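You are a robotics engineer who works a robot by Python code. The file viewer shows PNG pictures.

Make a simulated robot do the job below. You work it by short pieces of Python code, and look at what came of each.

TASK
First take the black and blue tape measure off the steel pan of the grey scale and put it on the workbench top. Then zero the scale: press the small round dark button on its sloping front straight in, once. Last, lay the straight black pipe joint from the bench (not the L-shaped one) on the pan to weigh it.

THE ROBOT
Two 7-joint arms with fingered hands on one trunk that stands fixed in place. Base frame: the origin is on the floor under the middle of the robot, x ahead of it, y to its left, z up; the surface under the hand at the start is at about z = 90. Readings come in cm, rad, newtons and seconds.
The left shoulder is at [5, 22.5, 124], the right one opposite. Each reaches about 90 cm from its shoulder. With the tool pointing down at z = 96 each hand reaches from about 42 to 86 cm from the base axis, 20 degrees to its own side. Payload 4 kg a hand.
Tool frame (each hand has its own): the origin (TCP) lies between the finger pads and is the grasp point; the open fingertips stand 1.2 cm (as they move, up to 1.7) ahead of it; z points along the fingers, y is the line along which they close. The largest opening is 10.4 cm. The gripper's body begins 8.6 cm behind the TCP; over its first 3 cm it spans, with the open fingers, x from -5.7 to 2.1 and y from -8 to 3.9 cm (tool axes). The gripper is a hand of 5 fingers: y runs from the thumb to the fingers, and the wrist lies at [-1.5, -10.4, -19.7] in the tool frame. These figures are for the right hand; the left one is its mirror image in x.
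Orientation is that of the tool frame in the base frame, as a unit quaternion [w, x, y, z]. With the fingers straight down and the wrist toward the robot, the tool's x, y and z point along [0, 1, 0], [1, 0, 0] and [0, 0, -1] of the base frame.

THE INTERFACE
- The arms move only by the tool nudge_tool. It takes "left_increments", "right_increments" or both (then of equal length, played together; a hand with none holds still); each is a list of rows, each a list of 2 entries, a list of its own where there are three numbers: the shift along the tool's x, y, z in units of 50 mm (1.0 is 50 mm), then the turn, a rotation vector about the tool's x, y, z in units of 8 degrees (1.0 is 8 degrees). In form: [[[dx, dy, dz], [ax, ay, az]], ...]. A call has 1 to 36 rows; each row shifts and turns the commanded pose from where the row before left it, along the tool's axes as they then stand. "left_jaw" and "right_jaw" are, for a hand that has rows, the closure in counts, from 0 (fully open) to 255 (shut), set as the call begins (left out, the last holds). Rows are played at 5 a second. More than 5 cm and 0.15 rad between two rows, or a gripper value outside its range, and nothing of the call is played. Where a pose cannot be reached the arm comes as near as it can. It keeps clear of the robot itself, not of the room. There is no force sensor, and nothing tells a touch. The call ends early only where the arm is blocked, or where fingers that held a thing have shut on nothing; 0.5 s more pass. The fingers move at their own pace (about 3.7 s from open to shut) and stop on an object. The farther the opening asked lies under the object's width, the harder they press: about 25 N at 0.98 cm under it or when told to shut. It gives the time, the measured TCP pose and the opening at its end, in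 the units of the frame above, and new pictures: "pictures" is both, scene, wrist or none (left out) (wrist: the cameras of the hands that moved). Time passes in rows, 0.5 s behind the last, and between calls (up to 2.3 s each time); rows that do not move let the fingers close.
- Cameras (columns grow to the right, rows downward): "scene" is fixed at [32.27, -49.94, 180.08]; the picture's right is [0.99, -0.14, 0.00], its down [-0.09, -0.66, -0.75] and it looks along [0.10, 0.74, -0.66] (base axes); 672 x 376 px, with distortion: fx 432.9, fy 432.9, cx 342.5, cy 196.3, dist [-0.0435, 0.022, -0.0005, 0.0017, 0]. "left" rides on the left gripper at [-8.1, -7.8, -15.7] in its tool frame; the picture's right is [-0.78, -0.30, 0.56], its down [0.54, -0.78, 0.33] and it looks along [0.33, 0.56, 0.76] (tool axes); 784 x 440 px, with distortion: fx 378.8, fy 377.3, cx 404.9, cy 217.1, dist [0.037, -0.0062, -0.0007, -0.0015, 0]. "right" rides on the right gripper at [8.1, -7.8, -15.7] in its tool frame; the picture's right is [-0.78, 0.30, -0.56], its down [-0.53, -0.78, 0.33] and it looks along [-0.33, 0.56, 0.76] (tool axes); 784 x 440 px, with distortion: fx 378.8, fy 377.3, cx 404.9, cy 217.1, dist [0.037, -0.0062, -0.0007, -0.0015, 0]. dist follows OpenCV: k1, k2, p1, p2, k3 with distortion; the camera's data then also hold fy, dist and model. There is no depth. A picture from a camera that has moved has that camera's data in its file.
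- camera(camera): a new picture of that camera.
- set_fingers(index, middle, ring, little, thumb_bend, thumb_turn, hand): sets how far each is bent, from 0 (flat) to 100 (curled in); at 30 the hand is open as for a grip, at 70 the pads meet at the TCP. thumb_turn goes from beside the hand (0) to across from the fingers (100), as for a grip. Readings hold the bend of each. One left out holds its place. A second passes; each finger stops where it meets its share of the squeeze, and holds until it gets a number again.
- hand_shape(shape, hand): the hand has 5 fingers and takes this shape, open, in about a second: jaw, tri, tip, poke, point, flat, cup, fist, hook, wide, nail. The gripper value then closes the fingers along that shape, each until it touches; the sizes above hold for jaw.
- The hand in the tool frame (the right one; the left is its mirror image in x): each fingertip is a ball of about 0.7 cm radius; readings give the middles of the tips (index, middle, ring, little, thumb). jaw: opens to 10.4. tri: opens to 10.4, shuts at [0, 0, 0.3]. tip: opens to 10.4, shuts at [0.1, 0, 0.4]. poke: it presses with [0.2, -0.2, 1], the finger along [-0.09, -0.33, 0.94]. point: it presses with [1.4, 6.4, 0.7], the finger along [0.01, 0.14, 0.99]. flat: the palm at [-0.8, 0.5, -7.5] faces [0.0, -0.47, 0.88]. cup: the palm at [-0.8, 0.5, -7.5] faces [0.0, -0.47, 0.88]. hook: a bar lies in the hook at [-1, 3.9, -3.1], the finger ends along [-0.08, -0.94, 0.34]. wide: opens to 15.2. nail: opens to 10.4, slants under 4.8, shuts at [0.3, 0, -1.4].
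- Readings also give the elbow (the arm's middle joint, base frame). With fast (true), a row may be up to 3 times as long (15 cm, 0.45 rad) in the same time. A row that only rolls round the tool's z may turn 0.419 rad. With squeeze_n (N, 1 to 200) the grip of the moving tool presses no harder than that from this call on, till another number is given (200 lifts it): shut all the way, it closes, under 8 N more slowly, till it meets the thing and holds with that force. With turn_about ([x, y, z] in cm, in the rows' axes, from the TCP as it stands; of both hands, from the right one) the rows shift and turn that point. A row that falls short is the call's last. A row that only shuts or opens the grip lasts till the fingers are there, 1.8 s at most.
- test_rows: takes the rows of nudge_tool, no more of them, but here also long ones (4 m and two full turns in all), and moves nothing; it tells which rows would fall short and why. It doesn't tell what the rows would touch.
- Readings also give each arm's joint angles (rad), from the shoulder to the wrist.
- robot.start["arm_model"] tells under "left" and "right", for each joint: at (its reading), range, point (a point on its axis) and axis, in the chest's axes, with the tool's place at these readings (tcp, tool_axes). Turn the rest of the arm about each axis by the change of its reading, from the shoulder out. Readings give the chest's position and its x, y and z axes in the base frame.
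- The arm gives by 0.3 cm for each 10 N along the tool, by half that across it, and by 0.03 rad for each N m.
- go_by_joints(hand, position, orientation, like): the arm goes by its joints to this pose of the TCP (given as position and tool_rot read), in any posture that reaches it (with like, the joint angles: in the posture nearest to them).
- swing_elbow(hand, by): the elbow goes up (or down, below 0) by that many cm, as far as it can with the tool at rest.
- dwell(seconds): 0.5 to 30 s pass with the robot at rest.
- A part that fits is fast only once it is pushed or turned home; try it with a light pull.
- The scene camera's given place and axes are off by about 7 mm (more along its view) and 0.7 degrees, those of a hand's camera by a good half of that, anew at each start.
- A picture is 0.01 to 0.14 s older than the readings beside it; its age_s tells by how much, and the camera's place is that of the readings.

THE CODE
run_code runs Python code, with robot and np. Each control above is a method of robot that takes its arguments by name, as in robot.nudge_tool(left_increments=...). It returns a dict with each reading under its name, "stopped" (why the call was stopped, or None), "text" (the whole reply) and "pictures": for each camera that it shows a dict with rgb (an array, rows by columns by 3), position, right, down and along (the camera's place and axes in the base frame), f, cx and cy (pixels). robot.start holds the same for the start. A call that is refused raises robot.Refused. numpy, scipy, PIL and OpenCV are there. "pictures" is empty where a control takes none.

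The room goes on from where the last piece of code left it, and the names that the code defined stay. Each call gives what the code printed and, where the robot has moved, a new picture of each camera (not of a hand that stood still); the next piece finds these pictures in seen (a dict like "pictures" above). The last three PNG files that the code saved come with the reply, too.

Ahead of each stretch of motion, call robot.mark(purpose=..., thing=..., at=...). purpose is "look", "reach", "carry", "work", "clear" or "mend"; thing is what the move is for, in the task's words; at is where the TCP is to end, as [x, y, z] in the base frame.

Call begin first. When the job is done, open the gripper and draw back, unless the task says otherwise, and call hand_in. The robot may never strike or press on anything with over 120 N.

Request:
begin()

```text
The code runs in /workdir/runs/start0.
clock: 0.0
left_position: [32.66, 41.98, 131.99]
left_tool_rot: [0.0, 0.526, 0.85, 0.0]
left_width: 10.36
left_shape: jaw
left_bend: [30.0, 30.0, 30.0, 30.0, 30.0, 97.0]
left_fingertips: [[-0.59, 5.79, 0.29], [1.01, 5.86, 0.36], [2.81, 6.11, -0.02], [4.3, 5.69, -1.86], [-0.03, -5.92, 0.2]]
left_joint angles: [0.618, 1.906, 0.208, 2.124, -1.393, 1.733, -2.196]
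left_elbow: [-0.35, 55.48, 134.6]
right_position: [62.55, -0.02, 123.96]
right_tool_rot: [0.0, 0.527, 0.85, 0.0]
right_width: 10.38
right_shape: jaw
right_bend: [30.0, 30.0, 30.0, 30.0, 30.0, 97.0]
right_fingertips: [[0.6, 5.77, 0.25], [-1.09, 5.95, 0.35], [-2.85, 5.94, 0.03], [-4.33, 5.67, -1.84], [-0.02, -5.84, 0.18]]
right_joint angles: [1.569, 0.239, -0.948, 1.37, 1.068, -1.627, 0.501]
right_elbow: [39.5, -29.08, 125.21]
chest position: [-0.0, -0.02, 124.09]
chest axes: [[1.0, 0.0, 0.0], [0.0, 1.0, 0.0], [0.0, 0.0, 1.0]]
at 0 s; pictures: scene, right, left
```

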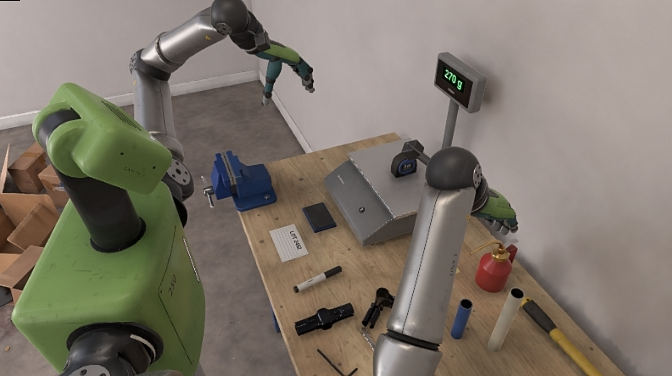

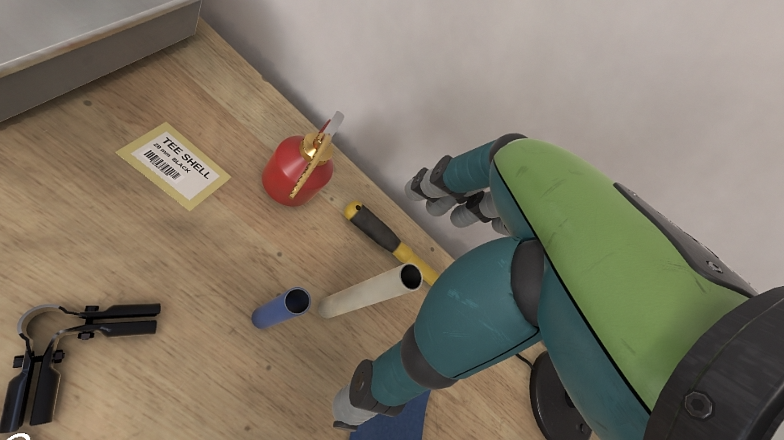

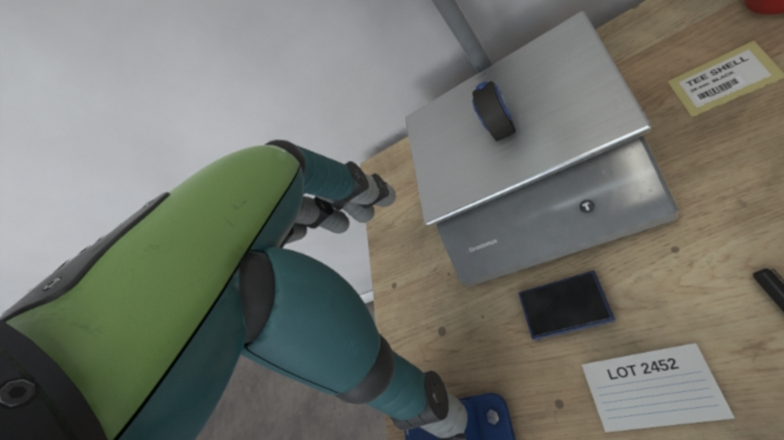

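```python
import numpy as np, cv2, os
from PIL import Image
S=robot.start
print(S.keys())
for k,v in S['pictures'].items():
    print(k,{a:b for a,b in v.items() if a!='rgb'})
print(S['arm_model'])
print(S['text'])
def up(im,box,s,name):
    x0,y0,x1,y1=box
    c=cv2.resize(im[y0:y1,x0:x1],None,fx=s,fy=s,interpolation=cv2.INTER_CUBIC)
    Image.fromarray(c).save(name)
P0=S['pictures']
up(P0['scene']['rgb'],(200,100,600,376),3.5,'a.png')
up(P0['left']['rgb'],(350,0,784,440),2.5,'b.png')
up(P0['right']['rgb'],(0,0,450,440),2.5,'c.png')
```

```text
dict_keys(['stopped', 'text', 'clock', 'left_position', 'left_tool_rot', 'left_width', 'left_shape', 'left_bend', 'left_fingertips', 'left_joint angles', 'left_elbow', 'right_position', 'right_tool_rot', 'right_width', 'right_shape', 'right_bend', 'right_fingertips', 'right_joint angles', 'right_elbow', 'chest position', 'chest axes', 'pictures', 'arm_model'])
scene {'position': array([ 32.27, -49.94, 180.08]), 'right': array([ 0.9907, -0.1358,  0.    ]), 'down': array([-0.0901, -0.6575, -0.7481]), 'along': array([ 0.1016,  0.7411, -0.6636]), 'f': 432.9, 'cx': 342.5, 'cy': 196.3, 'fy': 432.9, 'dist': array([-0.0435,  0.022 , -0.0005,  0.0017,  0.    ]), 'model': 'radial', 'age_s': 0.116}
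right {'position': array([ 51.96,   3.84, 139.76]), 'right': array([ 0.6109, -0.5619,  0.5578]), 'down': array([-0.4566, -0.8255, -0.3316]), 'along': array([ 0.6469, -0.0521, -0.7609]), 'f': 378.8, 'cx': 404.9, 'cy': 217.1, 'fy': 377.3, 'dist': array([ 0.037 , -0.0062, -0.0007, -0.0015,  0.    ]), 'model': 'radial', 'age_s': 0.016}
left {'position': array([ 29.35,  31.23, 147.68]), 'right': array([ 0.0808, -0.8264, -0.5573]), 'down': array([-0.9343,  0.132 , -0.3311]), 'along': array([ 0.3472,  0.5475, -0.7615]), 'f': 378.8, 'cx': 404.9, 'cy': 217.1, 'fy': 377.3, 'dist': array([ 0.037 , -0.0062, -0.0007, -0.0015,  0.    ]), 'model': 'radial', 'age_s': 0.04}
{'left': {'at': [0.6175, 1.90573, 0.20752, 2.12476, -1.39347, 1.73224, -2.19545], 'range': [[-1.15192, 2.96706], [-0.40143, 2.56563], [-2.56563, 2.56563], [0.03491, 2.51327], [-2.86234, 2.86234], [-2.00713, 2.00713], [-3.00197, 3.00197]], 'point': [[5.0, 15.5, 0.0], [5.0, 22.5, 0.0], [3.0, 32.42, 2.81], [-0.29, 55.42, 10.83], [7.32, 51.1, 17.07], [22.64, 38.66, 27.75], [25.6, 40.13, 23.36]], 'axis': [[0.0, -1.0, 0.0], [0.8153, 0.0, 0.579], [0.1903, -0.9444, -0.268], [0.7031, 0.3216, -0.6342], [-0.6827, 0.5545, -0.4758], [0.3195, 0.8122, 0.4881], [-0.5388, -0.268, 0.7987]], 'slides': [False, False, False, False, False, False, False], 'tcp': [32.66, 41.96, 8.02], 'tool_axes': [[-0.4455, 0.8953, -0.0001], [0.8953, 0.4455, -0.0001], [0.0, -0.0001, -1.0]]}, 'right': {'at': [1.5694, 0.23876, -0.94806, 1.37061, 1.06744, -1.62612, 0.50143], 'range': [[-1.15192, 2.96706], [-0.40143, 2.56563], [-2.56563, 2.56563], [0.03491, 2.51327], [-2.86234, 2.86234], [-2.00713, 2.00713], [-3.00197, 3.00197]], 'point': [[5.0, -15.5, 0.0], [5.0, -22.5, 0.0], [15.2, -24.98, -0.02], [39.39, -29.2, 1.12], [45.26, -22.31, 6.91], [53.84, -6.01, 19.73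], [56.8, -4.53, 15.33]], 'axis': [[0.0, -1.0, 0.0], [-0.0015, 0.0, -1.0], [0.9716, -0.2365, -0.0014], [-0.1368, -0.5668, 0.8124], [0.3824, 0.7264, 0.5711], [0.7345, -0.614, 0.2891], [0.5387, 0.2683, -0.7987]], 'slides': [False, False, False, False, False, False, False], 'tcp': [62.52, -0.01, 0.0], 'tool_axes': [[-0.4457, 0.8952, 0.0001], [0.8952, 0.4457, -0.0001], [-0.0001, 0.0001, -1.0]]}}
clock: 0.0
left_position: [32.66, 41.98, 131.99]
left_tool_rot: [0.0, 0.526, 0.85, 0.0]
left_width: 10.36
left_shape: jaw
left_bend: [30.0, 30.0, 30.0, 30.0, 30.0, 97.0]
left_fingertips: [[-0.59, 5.79, 0.29], [1.01, 5.86, 0.36], [2.81, 6.11, -0.02], [4.3, 5.69, -1.86], [-0.03, -5.92, 0.2]]
left_joint angles: [0.618, 1.906, 0.208, 2.124, -1.393, 1.733, -2.196]
left_elbow: [-0.35, 55.48, 134.6]
right_position: [62.55, -0.02, 123.96]
right_tool_rot: [0.0, 0.527, 0.85, 0.0]
right_width: 10.38
right_shape: jaw
right_bend: [30.0, 30.0, 30.0, 30.0, 30.0, 97.0]
right_fingertips: [[0.6, 5.77, 0.25], [-1.09, 5.95, 0.35], [-2.85, 5.94, 0.03], [-4.33, 5.67, -1.84], [-0.02, -5.84, 0.18]]
right_joint angles: [1.569, 0.239, -0.948, 1.37, 1.068, -1.627, 0.501]
right_elbow: [39.5, -29.08, 125.21]
chest position: [-0.0, -0.02, 124.09]
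chest axes: [[1.0, 0.0, 0.0], [0.0, 1.0, 0.0], [0.0, 0.0, 1.0]]
at 0 s; pictures: a.png, b.png, c.png
```

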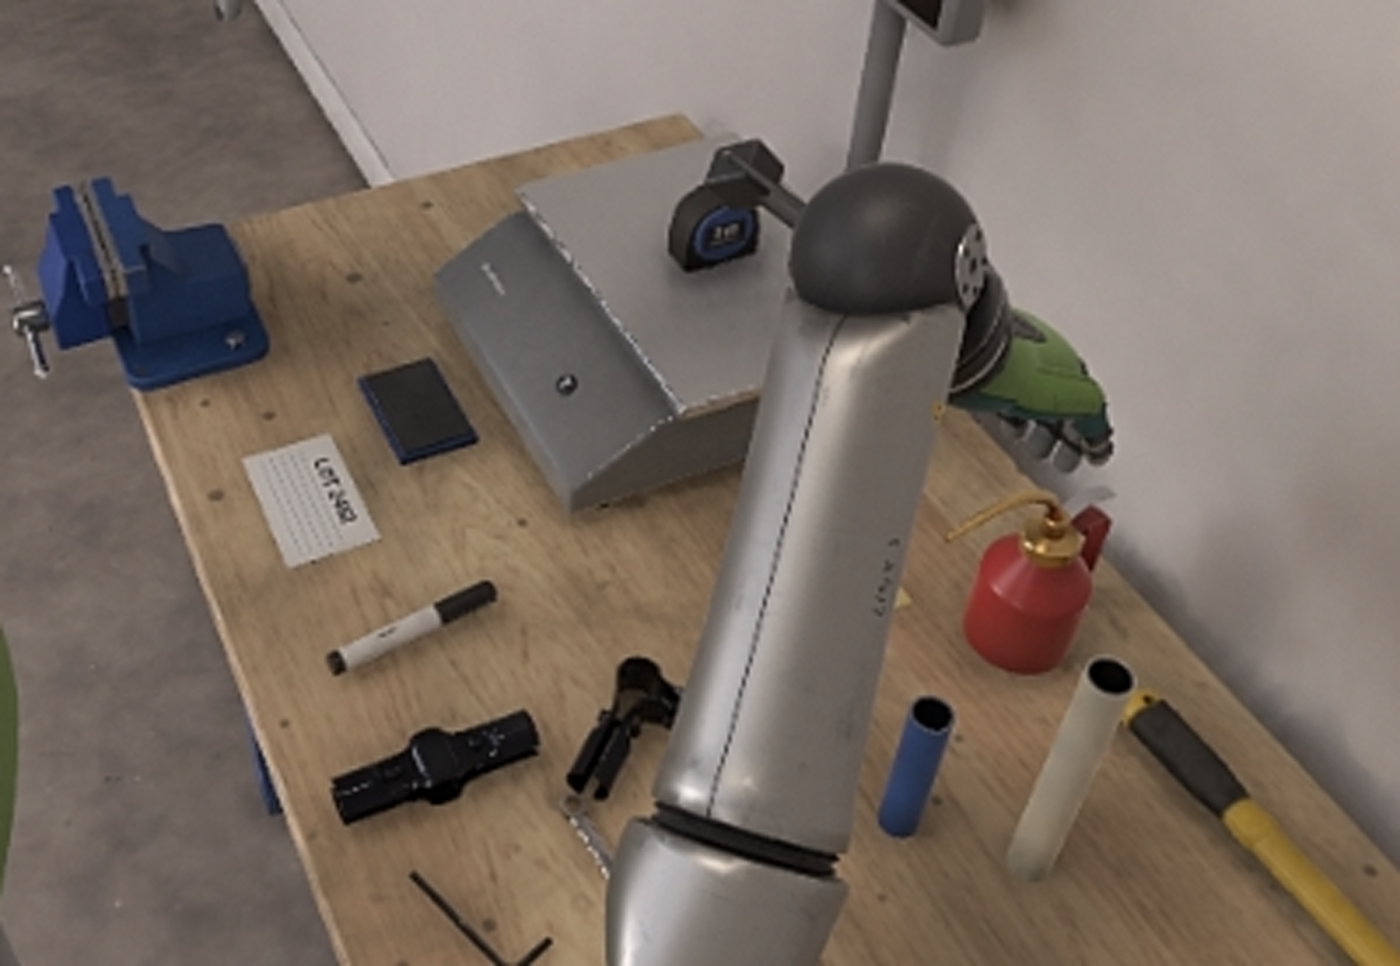

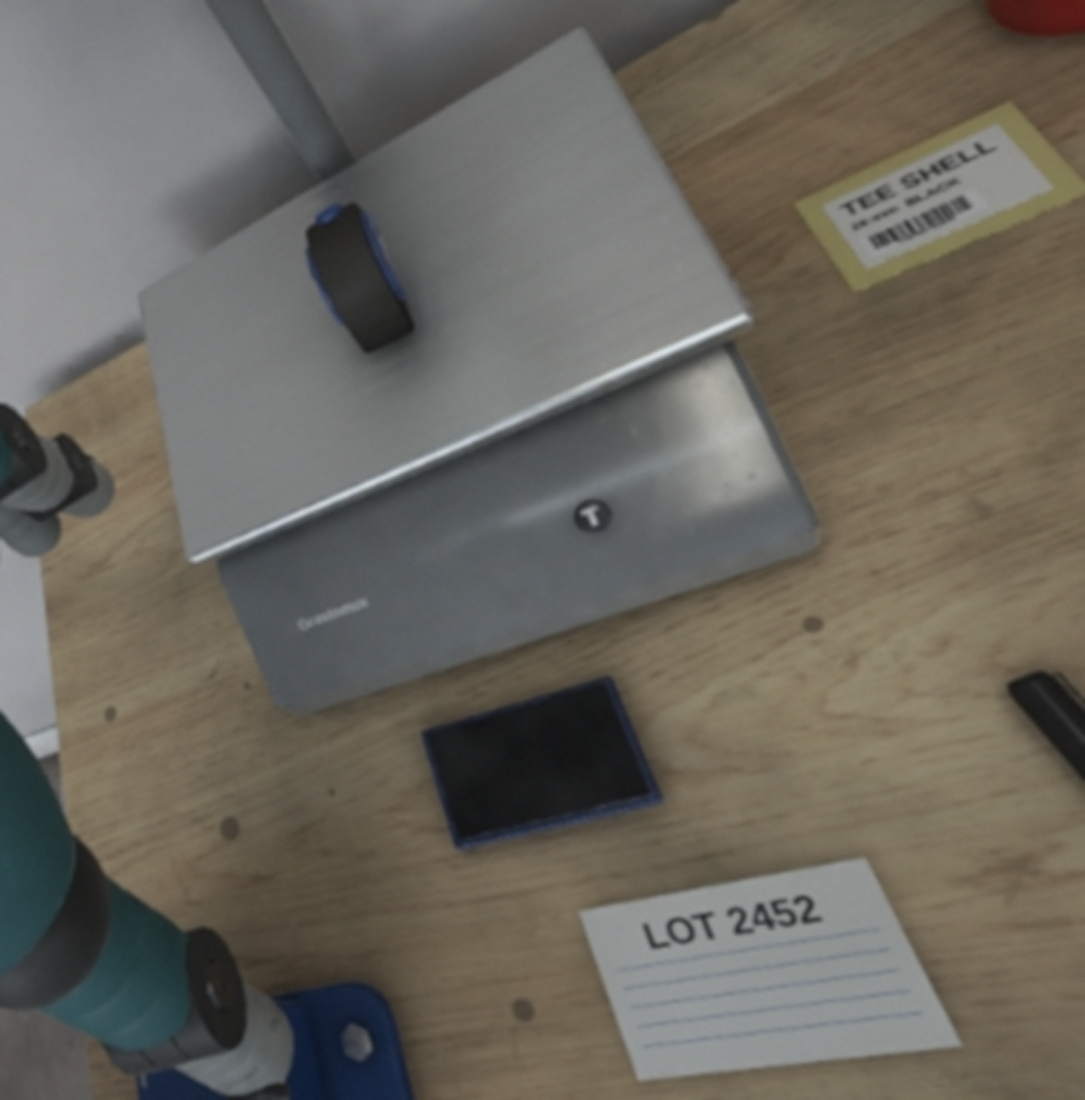

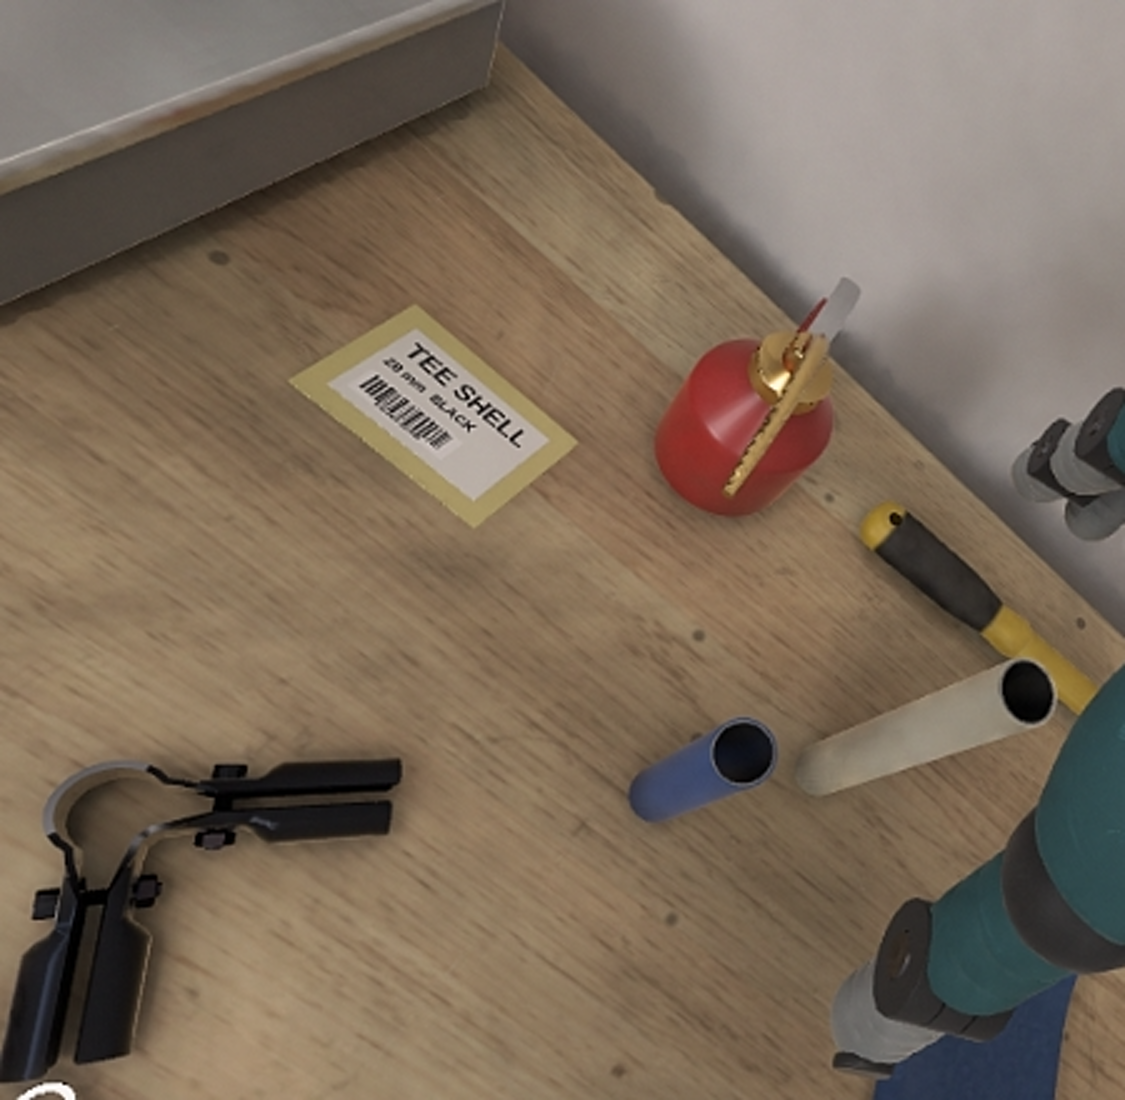

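```python
from scipy.spatial.transform import Rotation as Rot, Slerp
np.set_printoptions(precision=2,suppress=True,linewidth=150)
def KD(c): return np.array([[c['f'],0,c['cx']],[0,c.get('fy',c['f']),c['cy']],[0,0,1.]]),np.array(c['dist'],float)
def CR(c): return np.array([c['right'],c['down'],c['along']],float).T
def ray(c,uv):
    K,D=KD(c); p=cv2.undistortPoints(np.array([[uv]],float),K,D)[0,0]
    d=CR(c)@np.array([p[0],p[1],1]); return np.array(c['position'],float),d/np.linalg.norm(d)
def onz(c,uv,z):
    o,d=ray(c,uv); return o+d*(z-o[2])/d[2]
def proj(c,P):
    K,D=KD(c); P=np.atleast_2d(np.array(P,float)); q=(P-c['position'])@CR(c)
    return cv2.projectPoints(q,np.zeros(3),np.zeros(3),K,D)[0][:,0]
def tri(*obs):
    A=np.zeros((3,3));b=np.zeros(3);rs=[ray(c,uv) for c,uv in obs]
    for o,d in rs:
        M=np.eye(3)-np.outer(d,d);A+=M;b+=M@o
    p=np.linalg.solve(A,b)
    return p,np.array([np.linalg.norm(np.cross(p-o,d)) for o,d in rs])
def Z(x0,y0,s): return lambda u,v:(x0+(u+.5)/s-.5,y0+(v+.5)/s-.5)
a=Z(200,100,3.5);b=Z(350,0,2.5);c=Z(0,0,2.5)
sc,le,ri=P0['scene'],P0['left'],P0['right']
pairs={'panFL':(a(518,190),b(190,558)),'panFR':(a(683,412),b(750,318)),'button':(a(567,384),b(592,515)),
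'lot1':(a(331,434),b(580,912)),'lot2':(a(380,539),b(864,858)),'lot3':(a(288,568),b(961,1045)),'lot4':(a(243,457),b(638,1080)),
'knot1':(a(522,522),b(813,624)),'knot2':(a(354,278),b(230,828)),'knot3':(a(427,204),b(110,713)),'knot4':(a(268,415),b(523,1009)),
'logo':(a(493,278),b(333,613)),'slopeBL':(a(436,274),b(280,705)),'slopeBR':(a(571,489),b(817,525)),'slopeTR':(a(672,417),b(730,345)),
'tapeFRbot':(a(688,271),b(413,330))}
for k,(p,q) in pairs.items(): print(k,*tri((sc,p),(le,q)))
for k,(p,q) in {'t1':(c(415,305),b(797,204)),'t2':(c(578,441),b(1010,101)),'t4':(c(289,381),b(856,292))}.items(): print(k,*tri((ri,p),(le,q)))
up(sc['rgb'],(375,125,445,190),14,'a.png')
up(le['rgb'],(455,65,535,155),11,'b.png')
up(sc['rgb'],(285,280,400,350),10,'c.png')
```

```text
panFL [49.77 62.32 98.02] [0.56 0.56]
panFR [57.83 30.62 98.99] [0.45 0.45]
button [50.32 38.87 95.11] [0.39 0.39]
lot1 [30.46 42.45 88.18] [0.1 0.1]
lot2 [33.81 29.77 88.63] [0.22 0.22]
lot3 [26.37 27.68 88.69] [0.11 0.11]
lot4 [22.92 40.41 88.49] [0.03 0.03]
knot1 [45.29 30.07 88.67] [0.29 0.29]
knot2 [33.97 64.85 86.91] [0.29 0.29]
knot3 [42.31 76.03 86.92] [0.41 0.41]
knot4 [25.21 45.79 87.9 ] [0.17 0.17]
logo [46.27 53.87 94.63] [0.45 0.45]
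slopeBL [41.5  59.02 91.35] [0.31 0.31]
slopeBR [49.07 29.29 92.91] [0.38 0.38]
slopeTR [57.33 31.58 97.62] [0.49 0.49]
tapeFRbot [61.92 46.88 99.43] [0.42 0.42]
t1 [70.08 27.7  90.81] [0.12 0.12]
t2 [72.69 18.33 90.93] [0.14 0.14]
t4 [63.54 25.92 90.67] [0.13 0.13]
at 0 s; pictures: a.png, b.png, c.png
```

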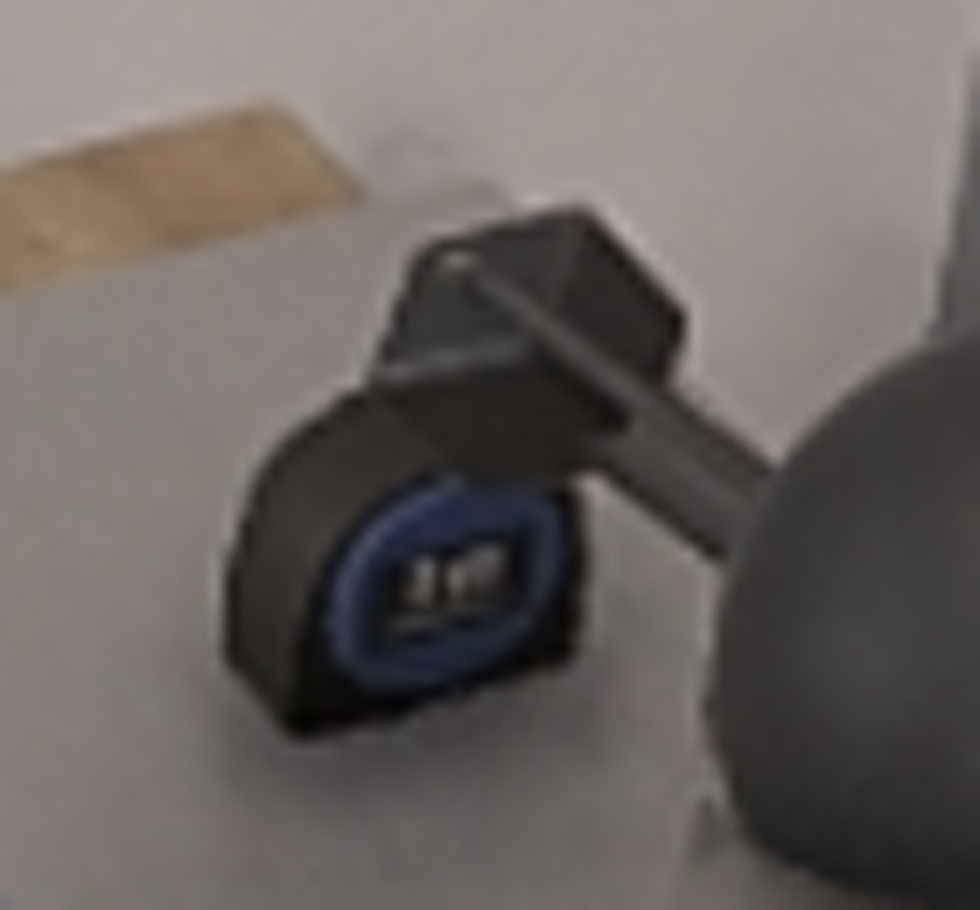

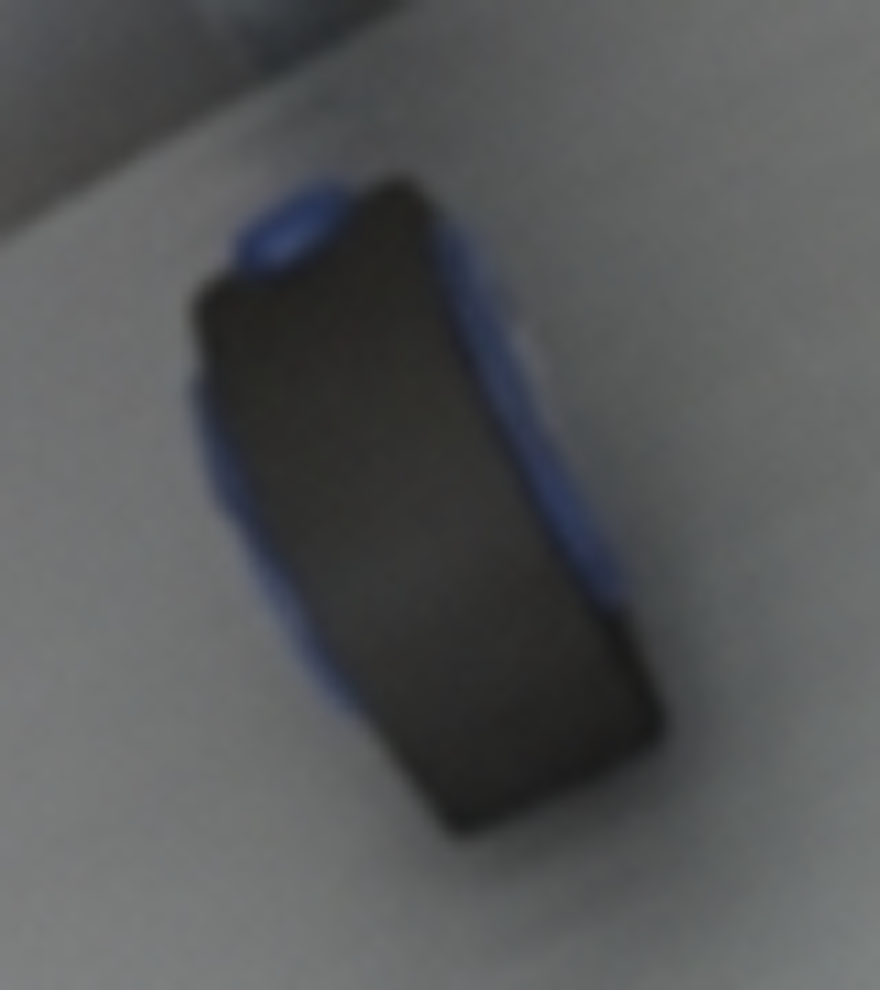

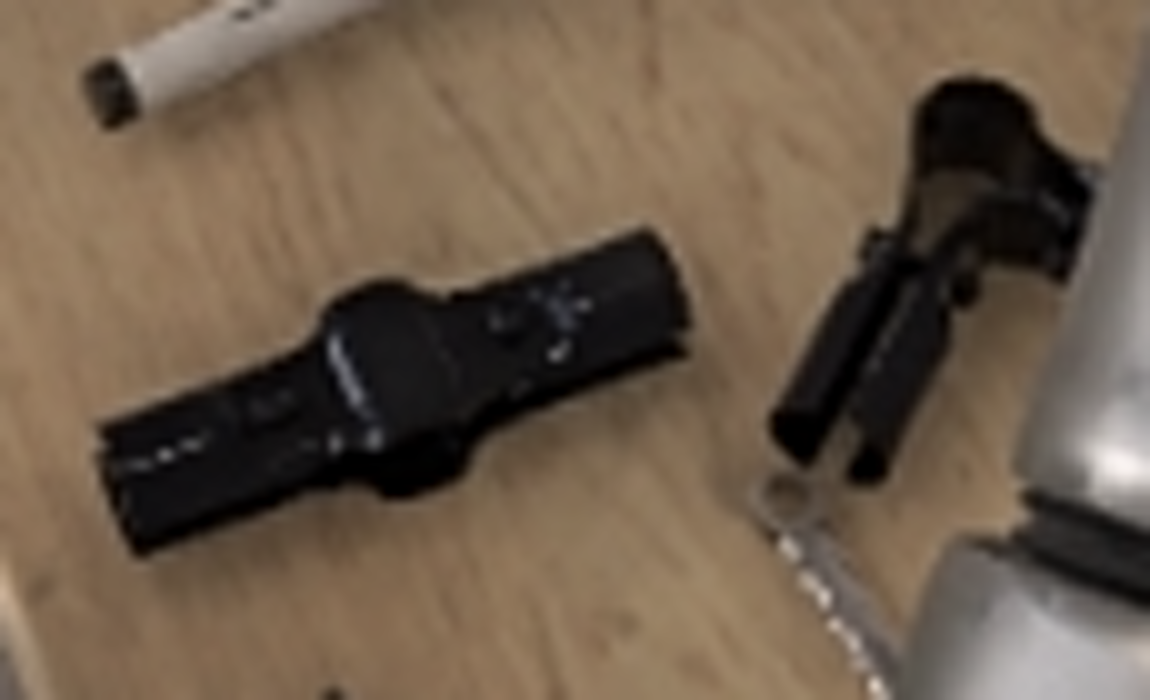

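```python
def Rq(q): return Rot.from_quat([q[1],q[2],q[3],q[0]]).as_matrix()
def qR(R):
    q=Rot.from_matrix(R).as_quat(); return [float(q[3]),float(q[0]),float(q[1]),float(q[2])]
def tips(r,h): return np.array(r[h+'_position'])+np.array(r[h+'_fingertips'])@Rq(r[h+'_tool_rot']).T
def ov(cam,box,s,pts,name=None,rad=None,gamma=1.0):
    x0,y0,x1,y1=box
    im=cv2.resize(cam['rgb'][y0:y1,x0:x1],None,fx=s,fy=s,interpolation=cv2.INTER_CUBIC).copy()
    if gamma!=1: im=(255*(im/255.)**gamma).astype(np.uint8)
    if pts is not None and len(pts):
      for P,(u,v) in zip(np.atleast_2d(pts),proj(cam,pts)):
        cc=(int(round((u-x0+.5)*s-.5)),int(round((v-y0+.5)*s-.5)))
        cv2.circle(im,cc,2,(255,0,0),-1)
        if rad: cv2.circle(im,cc,int(rad*cam['f']/((P-cam['position'])@cam['along'])*s),(255,255,0),1)
    if name: Image.fromarray(im).save(name)
    return im
i1=ov(sc,(250,55,330,115),10,tips(S,'left'),rad=.7);i2=ov(sc,(455,190,535,250),10,tips(S,'right'),rad=.7)
Image.fromarray(np.hstack([i1,i2])).save('a.png')
ov(le,(270,150,500,440),4,tips(S,'left'),'b.png',.7)
ov(ri,(300,140,530,440),4,tips(S,'right'),'c.png',.7);
```

```text
at 0 s; pictures: a.png, b.png, c.png
```

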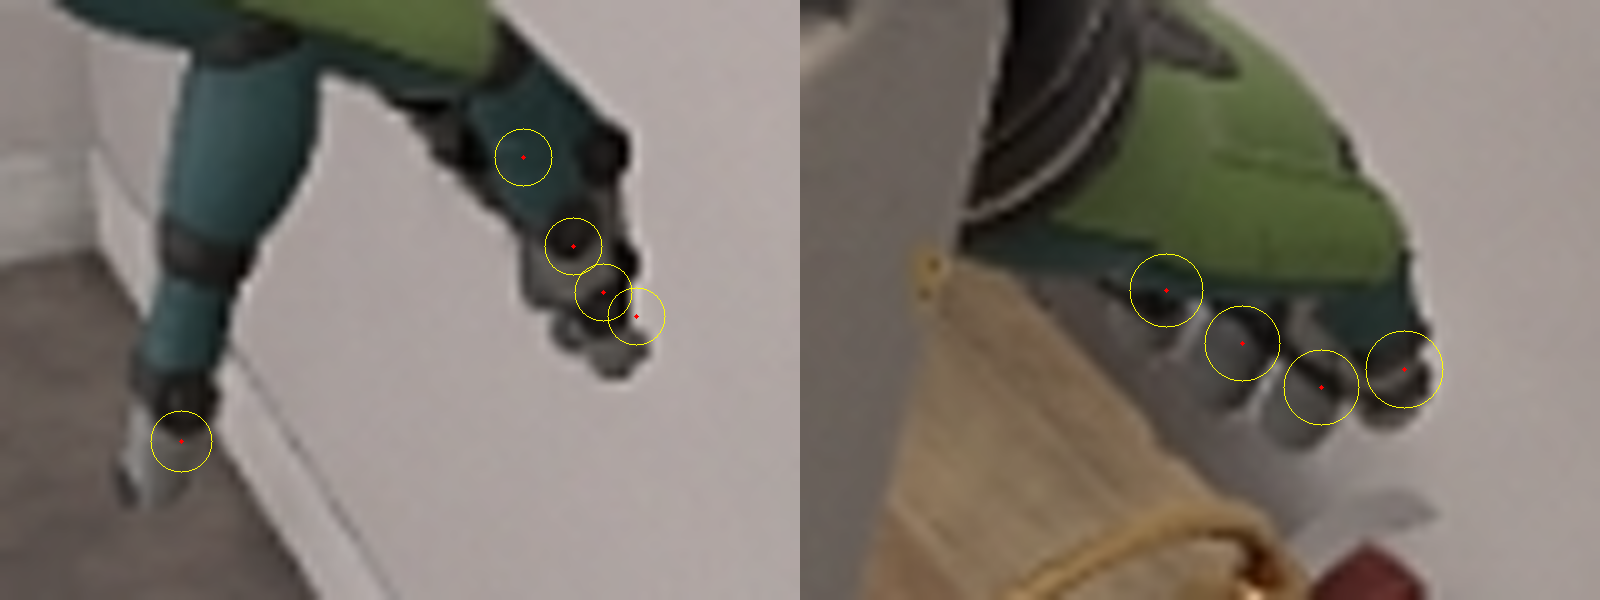

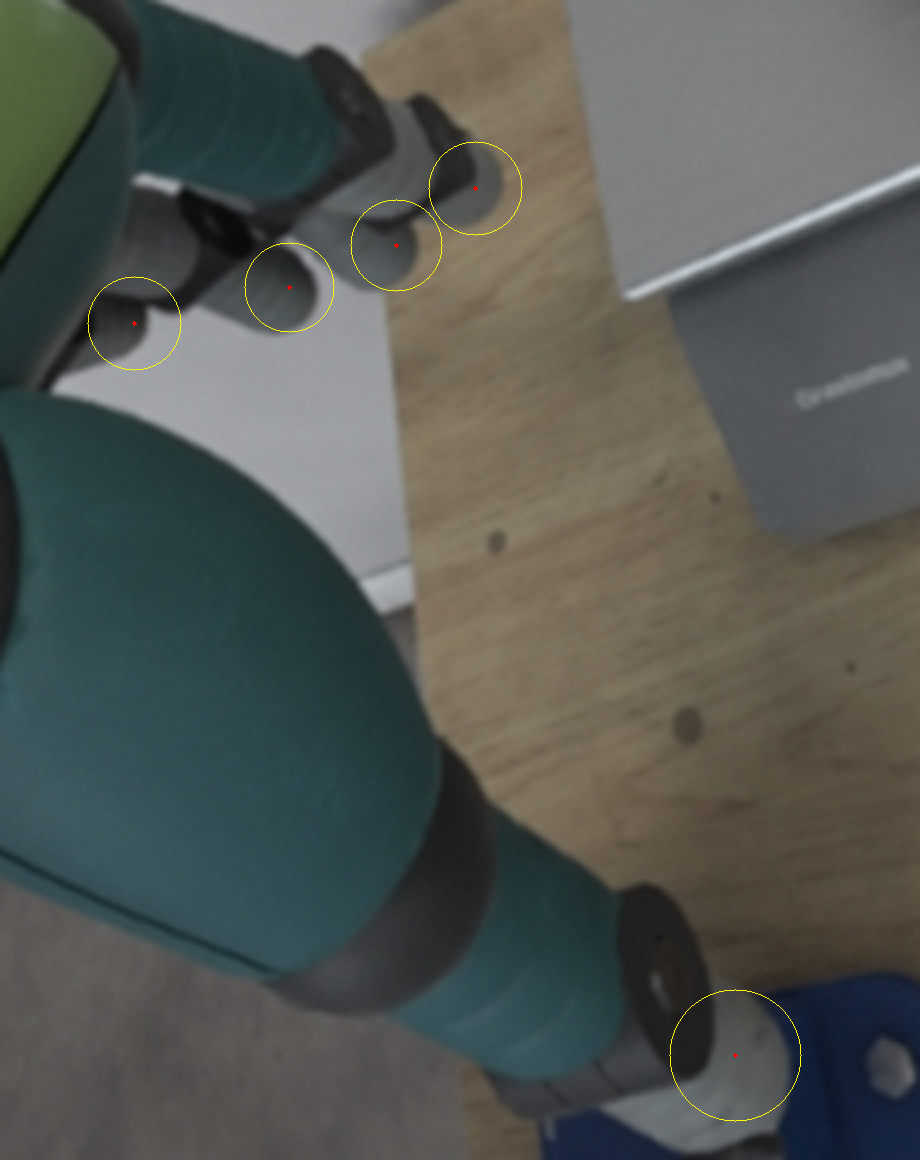

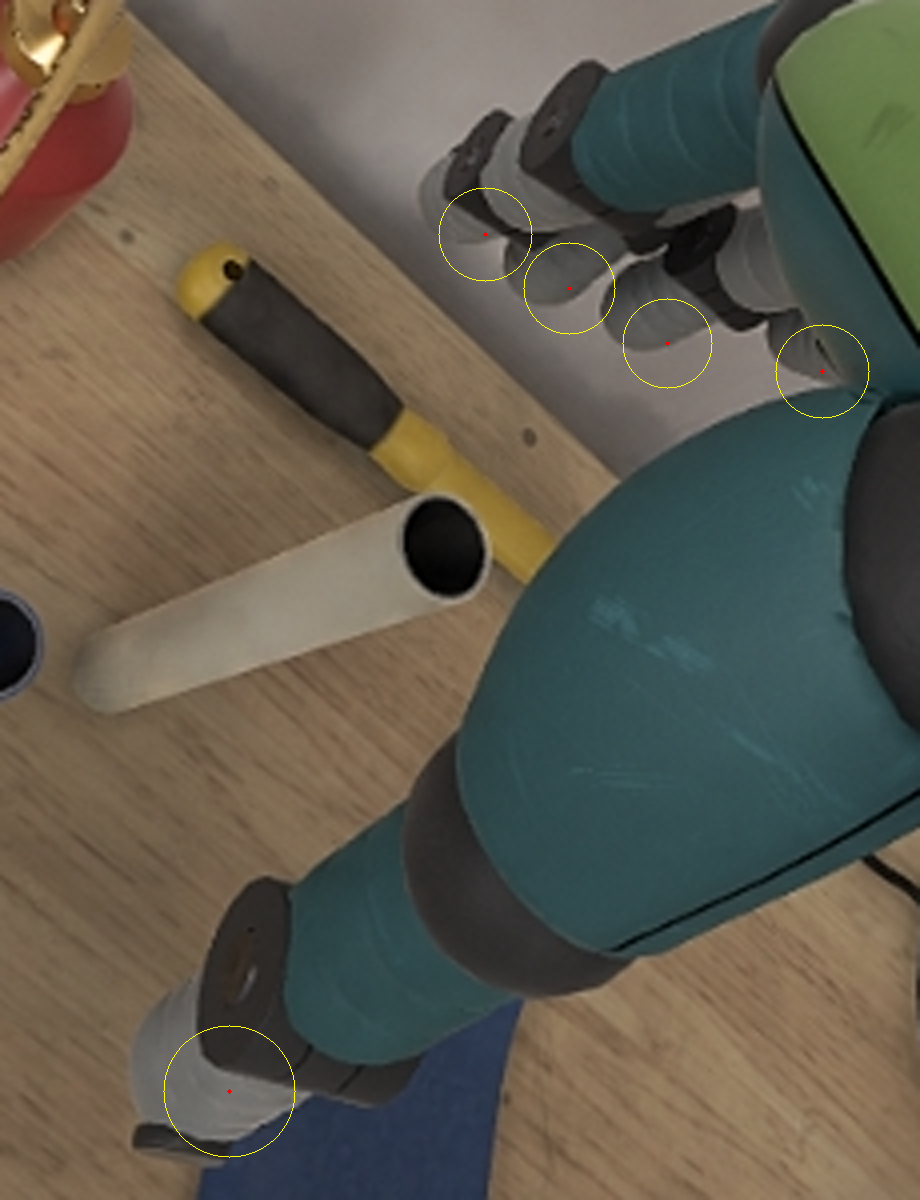

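```python
from scipy.optimize import least_squares
frames={'s0':('scene',sc),'l0':('left',le),'r0':('right',ri)}
OBS={} # name -> list of (frame,uv,sigma)
PL={}  # name -> plane name
FIX=[] # frame,P,uv,sigma
def add(n,f,uv,s=0.6,pl=None):
    OBS.setdefault(n,[]); OBS[n]=[o for o in OBS[n] if o[0]!=f]+[(f,np.array(uv,float),s)]
    if pl: PL[n]=pl
for k,(p,q) in pairs.items():
    s=2 if k.startswith('slope') else 0.6
    pl='bench' if k[:3] in('lot','kno') else ('pan' if k[:3] in('pan',) else None)
    add(k,'s0',p,s,pl);add(k,'l0',q,s,pl)
for k,(p,q) in {'t1':(c(415,305),b(797,204)),'t2':(c(578,441),b(1010,101)),'t4':(c(289,381),b(856,292))}.items():
    add(k,'r0',p,.6,'bench');add(k,'l0',q,.6)
for k,(p,q,pl) in {'blue':(a(932,714),c(744,752),None),'white':(a(1110,676),c(1027,692),None),'knot5':(a(1370,870),c(1080,623),'bench'),'spout':(a(950,539),c(729,492),None),'t3':(a(910,600),c(475,527),'bench')}.items():
    add(k,'s0',p,.7,pl);add(k,'r0',q,.7)
add('panBL','l0',b(139,294),.8,'pan');add('panBR','l0',b(582,28),.8,'pan')
tl,tr=tips(S,'left'),tips(S,'right')
z1=Z(250,55,10);z2=Z(455,190,10);z3=Z(270,150,4);z4=Z(300,140,4)
FIX+=[('s0',tl[4],z1(155,478),.8),('s0',tl[0],z1(613,350),.8),('s0',tr[0],z2(583,394),.8),('s0',tr[1],z2(495,413),.8),('s0',tr[2],z2(418,372),1)]
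FIX+=[('l0',tl[0],z3(456,176),2),('l0',tl[1],z3(372,246),2),('l0',tl[2],z3(272,289),2),('l0',tl[3],z3(102,316),3),('l0',tl[4],z3(726,1060),4)]
FIX+=[('r0',tr[0],z4(465,197),2),('r0',tr[1],z4(549,260),2),('r0',tr[2],z4(645,306),2),('r0',tr[4],z4(198,1062),4)]
CN=['scene','left','right']; COR={k:np.zeros(6) for k in CN}
def cor(name,cam,x=None):
    x=COR[name] if x is None else x
    R=CR(cam); U,_,V=np.linalg.svd(R); R=U@V
    R2=R@Rot.from_rotvec(np.radians(x[3:])).as_matrix()
    d=dict(cam); d['position']=np.array(cam['position'])+R@x[:3]; d['right'],d['down'],d['along']=R2.T
    return d
PT={};PZ={'bench':90.,'pan':99.5}
def BA(verbose=True):
    names=list(OBS)
    x0=[COR[k] for k in CN]+[[PZ['bench'],PZ['pan']]]
    for n in names:
        o=[(cor(*frames[f]),uv) for f,uv,s in OBS[n]]
        x0.append(tri(*o)[0] if len(o)>1 else onz(*o[0],PZ[PL[n]]))
    x0=np.concatenate(x0)
    def res(x,show=False):
        C={k:x[6*i:6*i+6] for i,k in enumerate(CN)};pz={'bench':x[18],'pan':x[19]}
        F={f:cor(n,cm,C[n]) for f,(n,cm) in frames.items()}
        r=[C['scene']/np.array([.5,.5,.8,.5,.5,.5]),C['left']/.3,C['right']/.3,[(x[18]-90)/.4]]
        for i,n in enumerate(names):
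            P=x[20+3*i:23+3*i];e=[]
            for f,uv,s in OBS[n]:
                d=proj(F[f],P)[0]-uv; r.append(d/s); e.append((f,round(float(np.linalg.norm(d)),1)))
            if n in PL: r.append([(P[2]-pz[PL[n]])/.05])
            if show: print(n,P,e)
        for f,P,uv,s in FIX:
            d=proj(F[f],P)[0]-uv; r.append(d/s)
            if show: print('fix',f,d)
        return np.concatenate(r)
    o=least_squares(res,x0,loss='soft_l1',f_scale=2);x=o.x
    for i,k in enumerate(CN): COR[k]=x[6*i:6*i+6]
    PZ['bench'],PZ['pan']=x[18:20]
    for i,n in enumerate(names): PT[n]=x[20+3*i:23+3*i]
    res(x,verbose);print(COR,PZ,o.cost)
BA()
F=lambda f:cor(*frames[f])
```

```text
panFL [ 49.35  60.54 100.63] [('s0', 0.5), ('l0', 0.2)]
panFR [ 57.43  30.56 100.63] [('s0', 0.4), ('l0', 0.2)]
button [50.02 38.43 97.18] [('s0', 0.1), ('l0', 0.1)]
lot1 [30.81 41.67 90.93] [('s0', 0.4), ('l0', 0.2)]
lot2 [34.09 29.66 90.93] [('s0', 0.2), ('l0', 0.1)]
lot3 [26.88 27.67 90.94] [('s0', 0.3), ('l0', 0.1)]
lot4 [23.57 39.79 90.94] [('s0', 0.7), ('l0', 0.2)]
knot1 [45.17 29.95 90.93] [('s0', 0.1), ('l0', 0.0)]
knot2 [34.22 62.19 90.93] [('s0', 0.5), ('l0', 0.2)]
knot3 [42.08 72.67 90.93] [('s0', 0.2), ('l0', 0.1)]
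knot4 [25.9  44.76 90.93] [('s0', 0.3), ('l0', 0.1)]
logo [46.05 52.61 97.14] [('s0', 0.3), ('l0', 0.1)]
slopeBL [41.38 57.25 94.32] [('s0', 0.2), ('l0', 0.1)]
slopeBR [48.86 29.23 94.95] [('s0', 0.4), ('l0', 0.2)]
slopeTR [56.92 31.48 99.4 ] [('s0', 0.7), ('l0', 0.3)]
tapeFRbot [ 61.31  46.25 101.15] [('s0', 0.2), ('l0', 0.1)]
t1 [70.07 27.43 90.93] [('r0', 0.2), ('l0', 0.2)]
t2 [72.73 18.07 90.93] [('r0', 0.1), ('l0', 0.1)]
t4 [63.5  25.65 90.92] [('r0', 0.2), ('l0', 0.4)]
blue [ 65.62   0.65 103.06] [('s0', 1.0), ('r0', 0.4)]
white [ 72.67  -3.45 110.99] [('s0', 0.5), ('r0', 0.3)]
knot5 [94.22 -7.12 90.93] [('s0', 0.2), ('r0', 0.2)]
spout [ 68.35   8.81 109.14] [('s0', 0.2), ('r0', 0.1)]
t3 [66.22 16.25 90.94] [('s0', 22.8), ('r0', 0.9)]
panBL [ 70.76  66.48 100.63] [('l0', 0.0)]
panBR [ 79.05  36.3  100.63] [('l0', 0.0)]
fix s0 [0.36 0.18]
fix s0 [0.78 0.13]
fix s0 [-19.38  -4.32]
fix s0 [-2.78 -0.77]
fix s0 [13.11  7.95]
fix l0 [0.2  2.05]
fix l0 [ 1.12 -1.07]
fix l0 [-0.97 -1.18]
fix l0 [2.   0.96]
fix l0 [-3.    1.51]
fix r0 [0.5  1.54]
fix r0 [ 0.65 -0.41]
fix r0 [1.14 1.74]
fix r0 [ 2.87 -4.8 ]
{'scene': array([ 0.  , -0.68,  1.66,  0.3 ,  0.11,  0.12]), 'left': array([ 0.18,  0.15,  0.31,  0.28,  0.2 , -0.19]), 'right': array([ 0.31,  0.46, -0.12,  0.01, -0.16,  0.3 ])} {'bench': np.float64(90.93117986689246), 'pan': np.float64(100.63109174882264)} 187.88703957980042
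at 0 s; pictures: none, as the robot has not moved
```

```python
FIX[2]=('s0',tr[3],z2(583,394),.8);FIX[3]=('s0',tr[2],z2(495,413),.8);FIX[4]=('s0',tr[1],z2(418,372),1)
OBS['t3']=[o for o in OBS['t3'] if o[0]!='s0']; add('t2','s0',a(910,600),.8)
BA()
def top(cam,z,box,s):
    x0,x1,y0,y1=box
    xs=np.arange(x1,x0,-1/s);ys=np.arange(y1,y0,-1/s)
    X,Y=np.meshgrid(xs,ys,indexing='ij');P=np.stack([X,Y,np.full_like(X,z)],-1).reshape(-1,3)
    q=(P-cam['position'])@CR(cam);xn=q[:,0]/q[:,2];yn=q[:,1]/q[:,2];r2=xn*xn+yn*yn
    k1,k2,p1,p2,k3=cam['dist'];f=1+k1*r2+k2*r2*r2
    u=cam['f']*(xn*f+2*p1*xn*yn+p2*(r2+2*xn*xn))+cam['cx'];v=cam['fy']*(yn*f+p1*(r2+2*yn*yn)+2*p2*xn*yn)+cam['cy']
    bad=(q[:,2]<1)|(r2>2.5);u[bad]=-9
    return cv2.remap(cam['rgb'],u.reshape(X.shape).astype('f4'),v.reshape(X.shape).astype('f4'),cv2.INTER_CUBIC)
def grid(im,box,s,st=10):
    x0,x1,y0,y1=box;im=im.copy()
    for x in range(int(np.ceil(x0/st)*st),int(x1)+1,st):
        r=int((x1-x)*s);cv2.line(im,(0,r),(im.shape[1],r),(0,255,255),1);cv2.putText(im,str(x),(2,r-2),0,.45,(255,255,0),1)
    for y in range(int(np.ceil(y0/st)*st),int(y1)+1,st):
        r=int((y1-y)*s);cv2.line(im,(r,0),(r,im.shape[0]),(0,255,255),1);cv2.putText(im,str(y),(r+2,12),0,.45,(255,255,0),1)
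    return im
bx=(10,100,-25,90)
Image.fromarray(grid(top(F('s0'),PZ['bench'],bx,10),bx,10)).save('a.png')
Image.fromarray(grid(top(F('l0'),PZ['bench'],bx,10),bx,10)).save('b.png')
```

```text
panFL [49.69 61.25 99.7 ] [('s0', 0.3), ('l0', 0.1)]
panFR [57.9  30.65 99.7 ] [('s0', 0.2), ('l0', 0.1)]
button [50.34 38.68 96.2 ] [('s0', 0.0), ('l0', 0.0)]
lot1 [30.76 42.   89.88] [('s0', 0.5), ('l0', 0.2)]
lot2 [34.1  29.76 89.88] [('s0', 0.1), ('l0', 0.1)]
lot3 [26.76 27.73 89.88] [('s0', 0.2), ('l0', 0.0)]
lot4 [23.39 40.09 89.88] [('s0', 0.7), ('l0', 0.2)]
knot1 [45.38 30.06 89.87] [('s0', 0.2), ('l0', 0.1)]
knot2 [34.24 62.94 89.87] [('s0', 0.3), ('l0', 0.1)]
knot3 [42.26 73.64 89.87] [('s0', 0.1), ('l0', 0.0)]
knot4 [25.76 45.15 89.87] [('s0', 0.3), ('l0', 0.1)]
logo [46.29 53.11 96.24] [('s0', 0.2), ('l0', 0.1)]
slopeBL [41.53 57.84 93.39] [('s0', 0.3), ('l0', 0.1)]
slopeBR [49.16 29.32 93.89] [('s0', 0.2), ('l0', 0.1)]
slopeTR [57.4  31.6  98.42] [('s0', 0.5), ('l0', 0.2)]
tapeFRbot [ 61.87  46.64 100.24] [('s0', 0.4), ('l0', 0.2)]
t1 [70.64 27.5  89.88] [('r0', 0.1), ('l0', 0.1)]
t2 [73.34 17.99 89.88] [('r0', 0.1), ('l0', 0.1), ('s0', 0.3)]
t4 [63.96 25.69 89.87] [('r0', 0.2), ('l0', 0.2)]
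blue [ 66.3    0.33 101.75] [('s0', 0.1), ('r0', 0.1)]
white [ 73.68  -3.88 109.83] [('s0', 0.1), ('r0', 0.1)]
knot5 [95.43 -7.77 89.87] [('s0', 0.3), ('r0', 0.4)]
spout [ 69.26   8.86 107.72] [('s0', 0.6), ('r0', 0.2)]
t3 [66.62 16.09 89.87] [('r0', 0.0)]
panBL [71.52 67.28 99.7 ] [('l0', 0.0)]
panBR [79.86 36.49 99.7 ] [('l0', 0.0)]
fix s0 [ 0.44 -0.21]
fix s0 [ 0.09 -0.05]
fix s0 [-0.17  0.11]
fix s0 [0.4  0.06]
fix s0 [ 0.15 -0.3 ]
fix l0 [0.26 2.03]
fix l0 [ 1.22 -1.05]
fix l0 [-0.83 -1.1 ]
fix l0 [2.13 1.15]
fix l0 [-2.76  1.73]
fix r0 [-0.49  1.17]
fix r0 [-0.3  -0.63]
fix r0 [0.23 1.69]
fix r0 [ 0.91 -3.  ]
{'scene': array([ 0.45, -0.01,  0.01,  0.4 , -0.01,  0.18]), 'left': array([ 0.22,  0.12,  0.32,  0.2 ,  0.06, -0.07]), 'right': array([ 0.24,  0.38,  0.04, -0.23,  0.2 ,  0.07])} {'bench': np.float64(89.87433089513884), 'pan': np.float64(99.70071662581432)} 9.736109051614807
at 0 s; pictures: a.png, b.png
```

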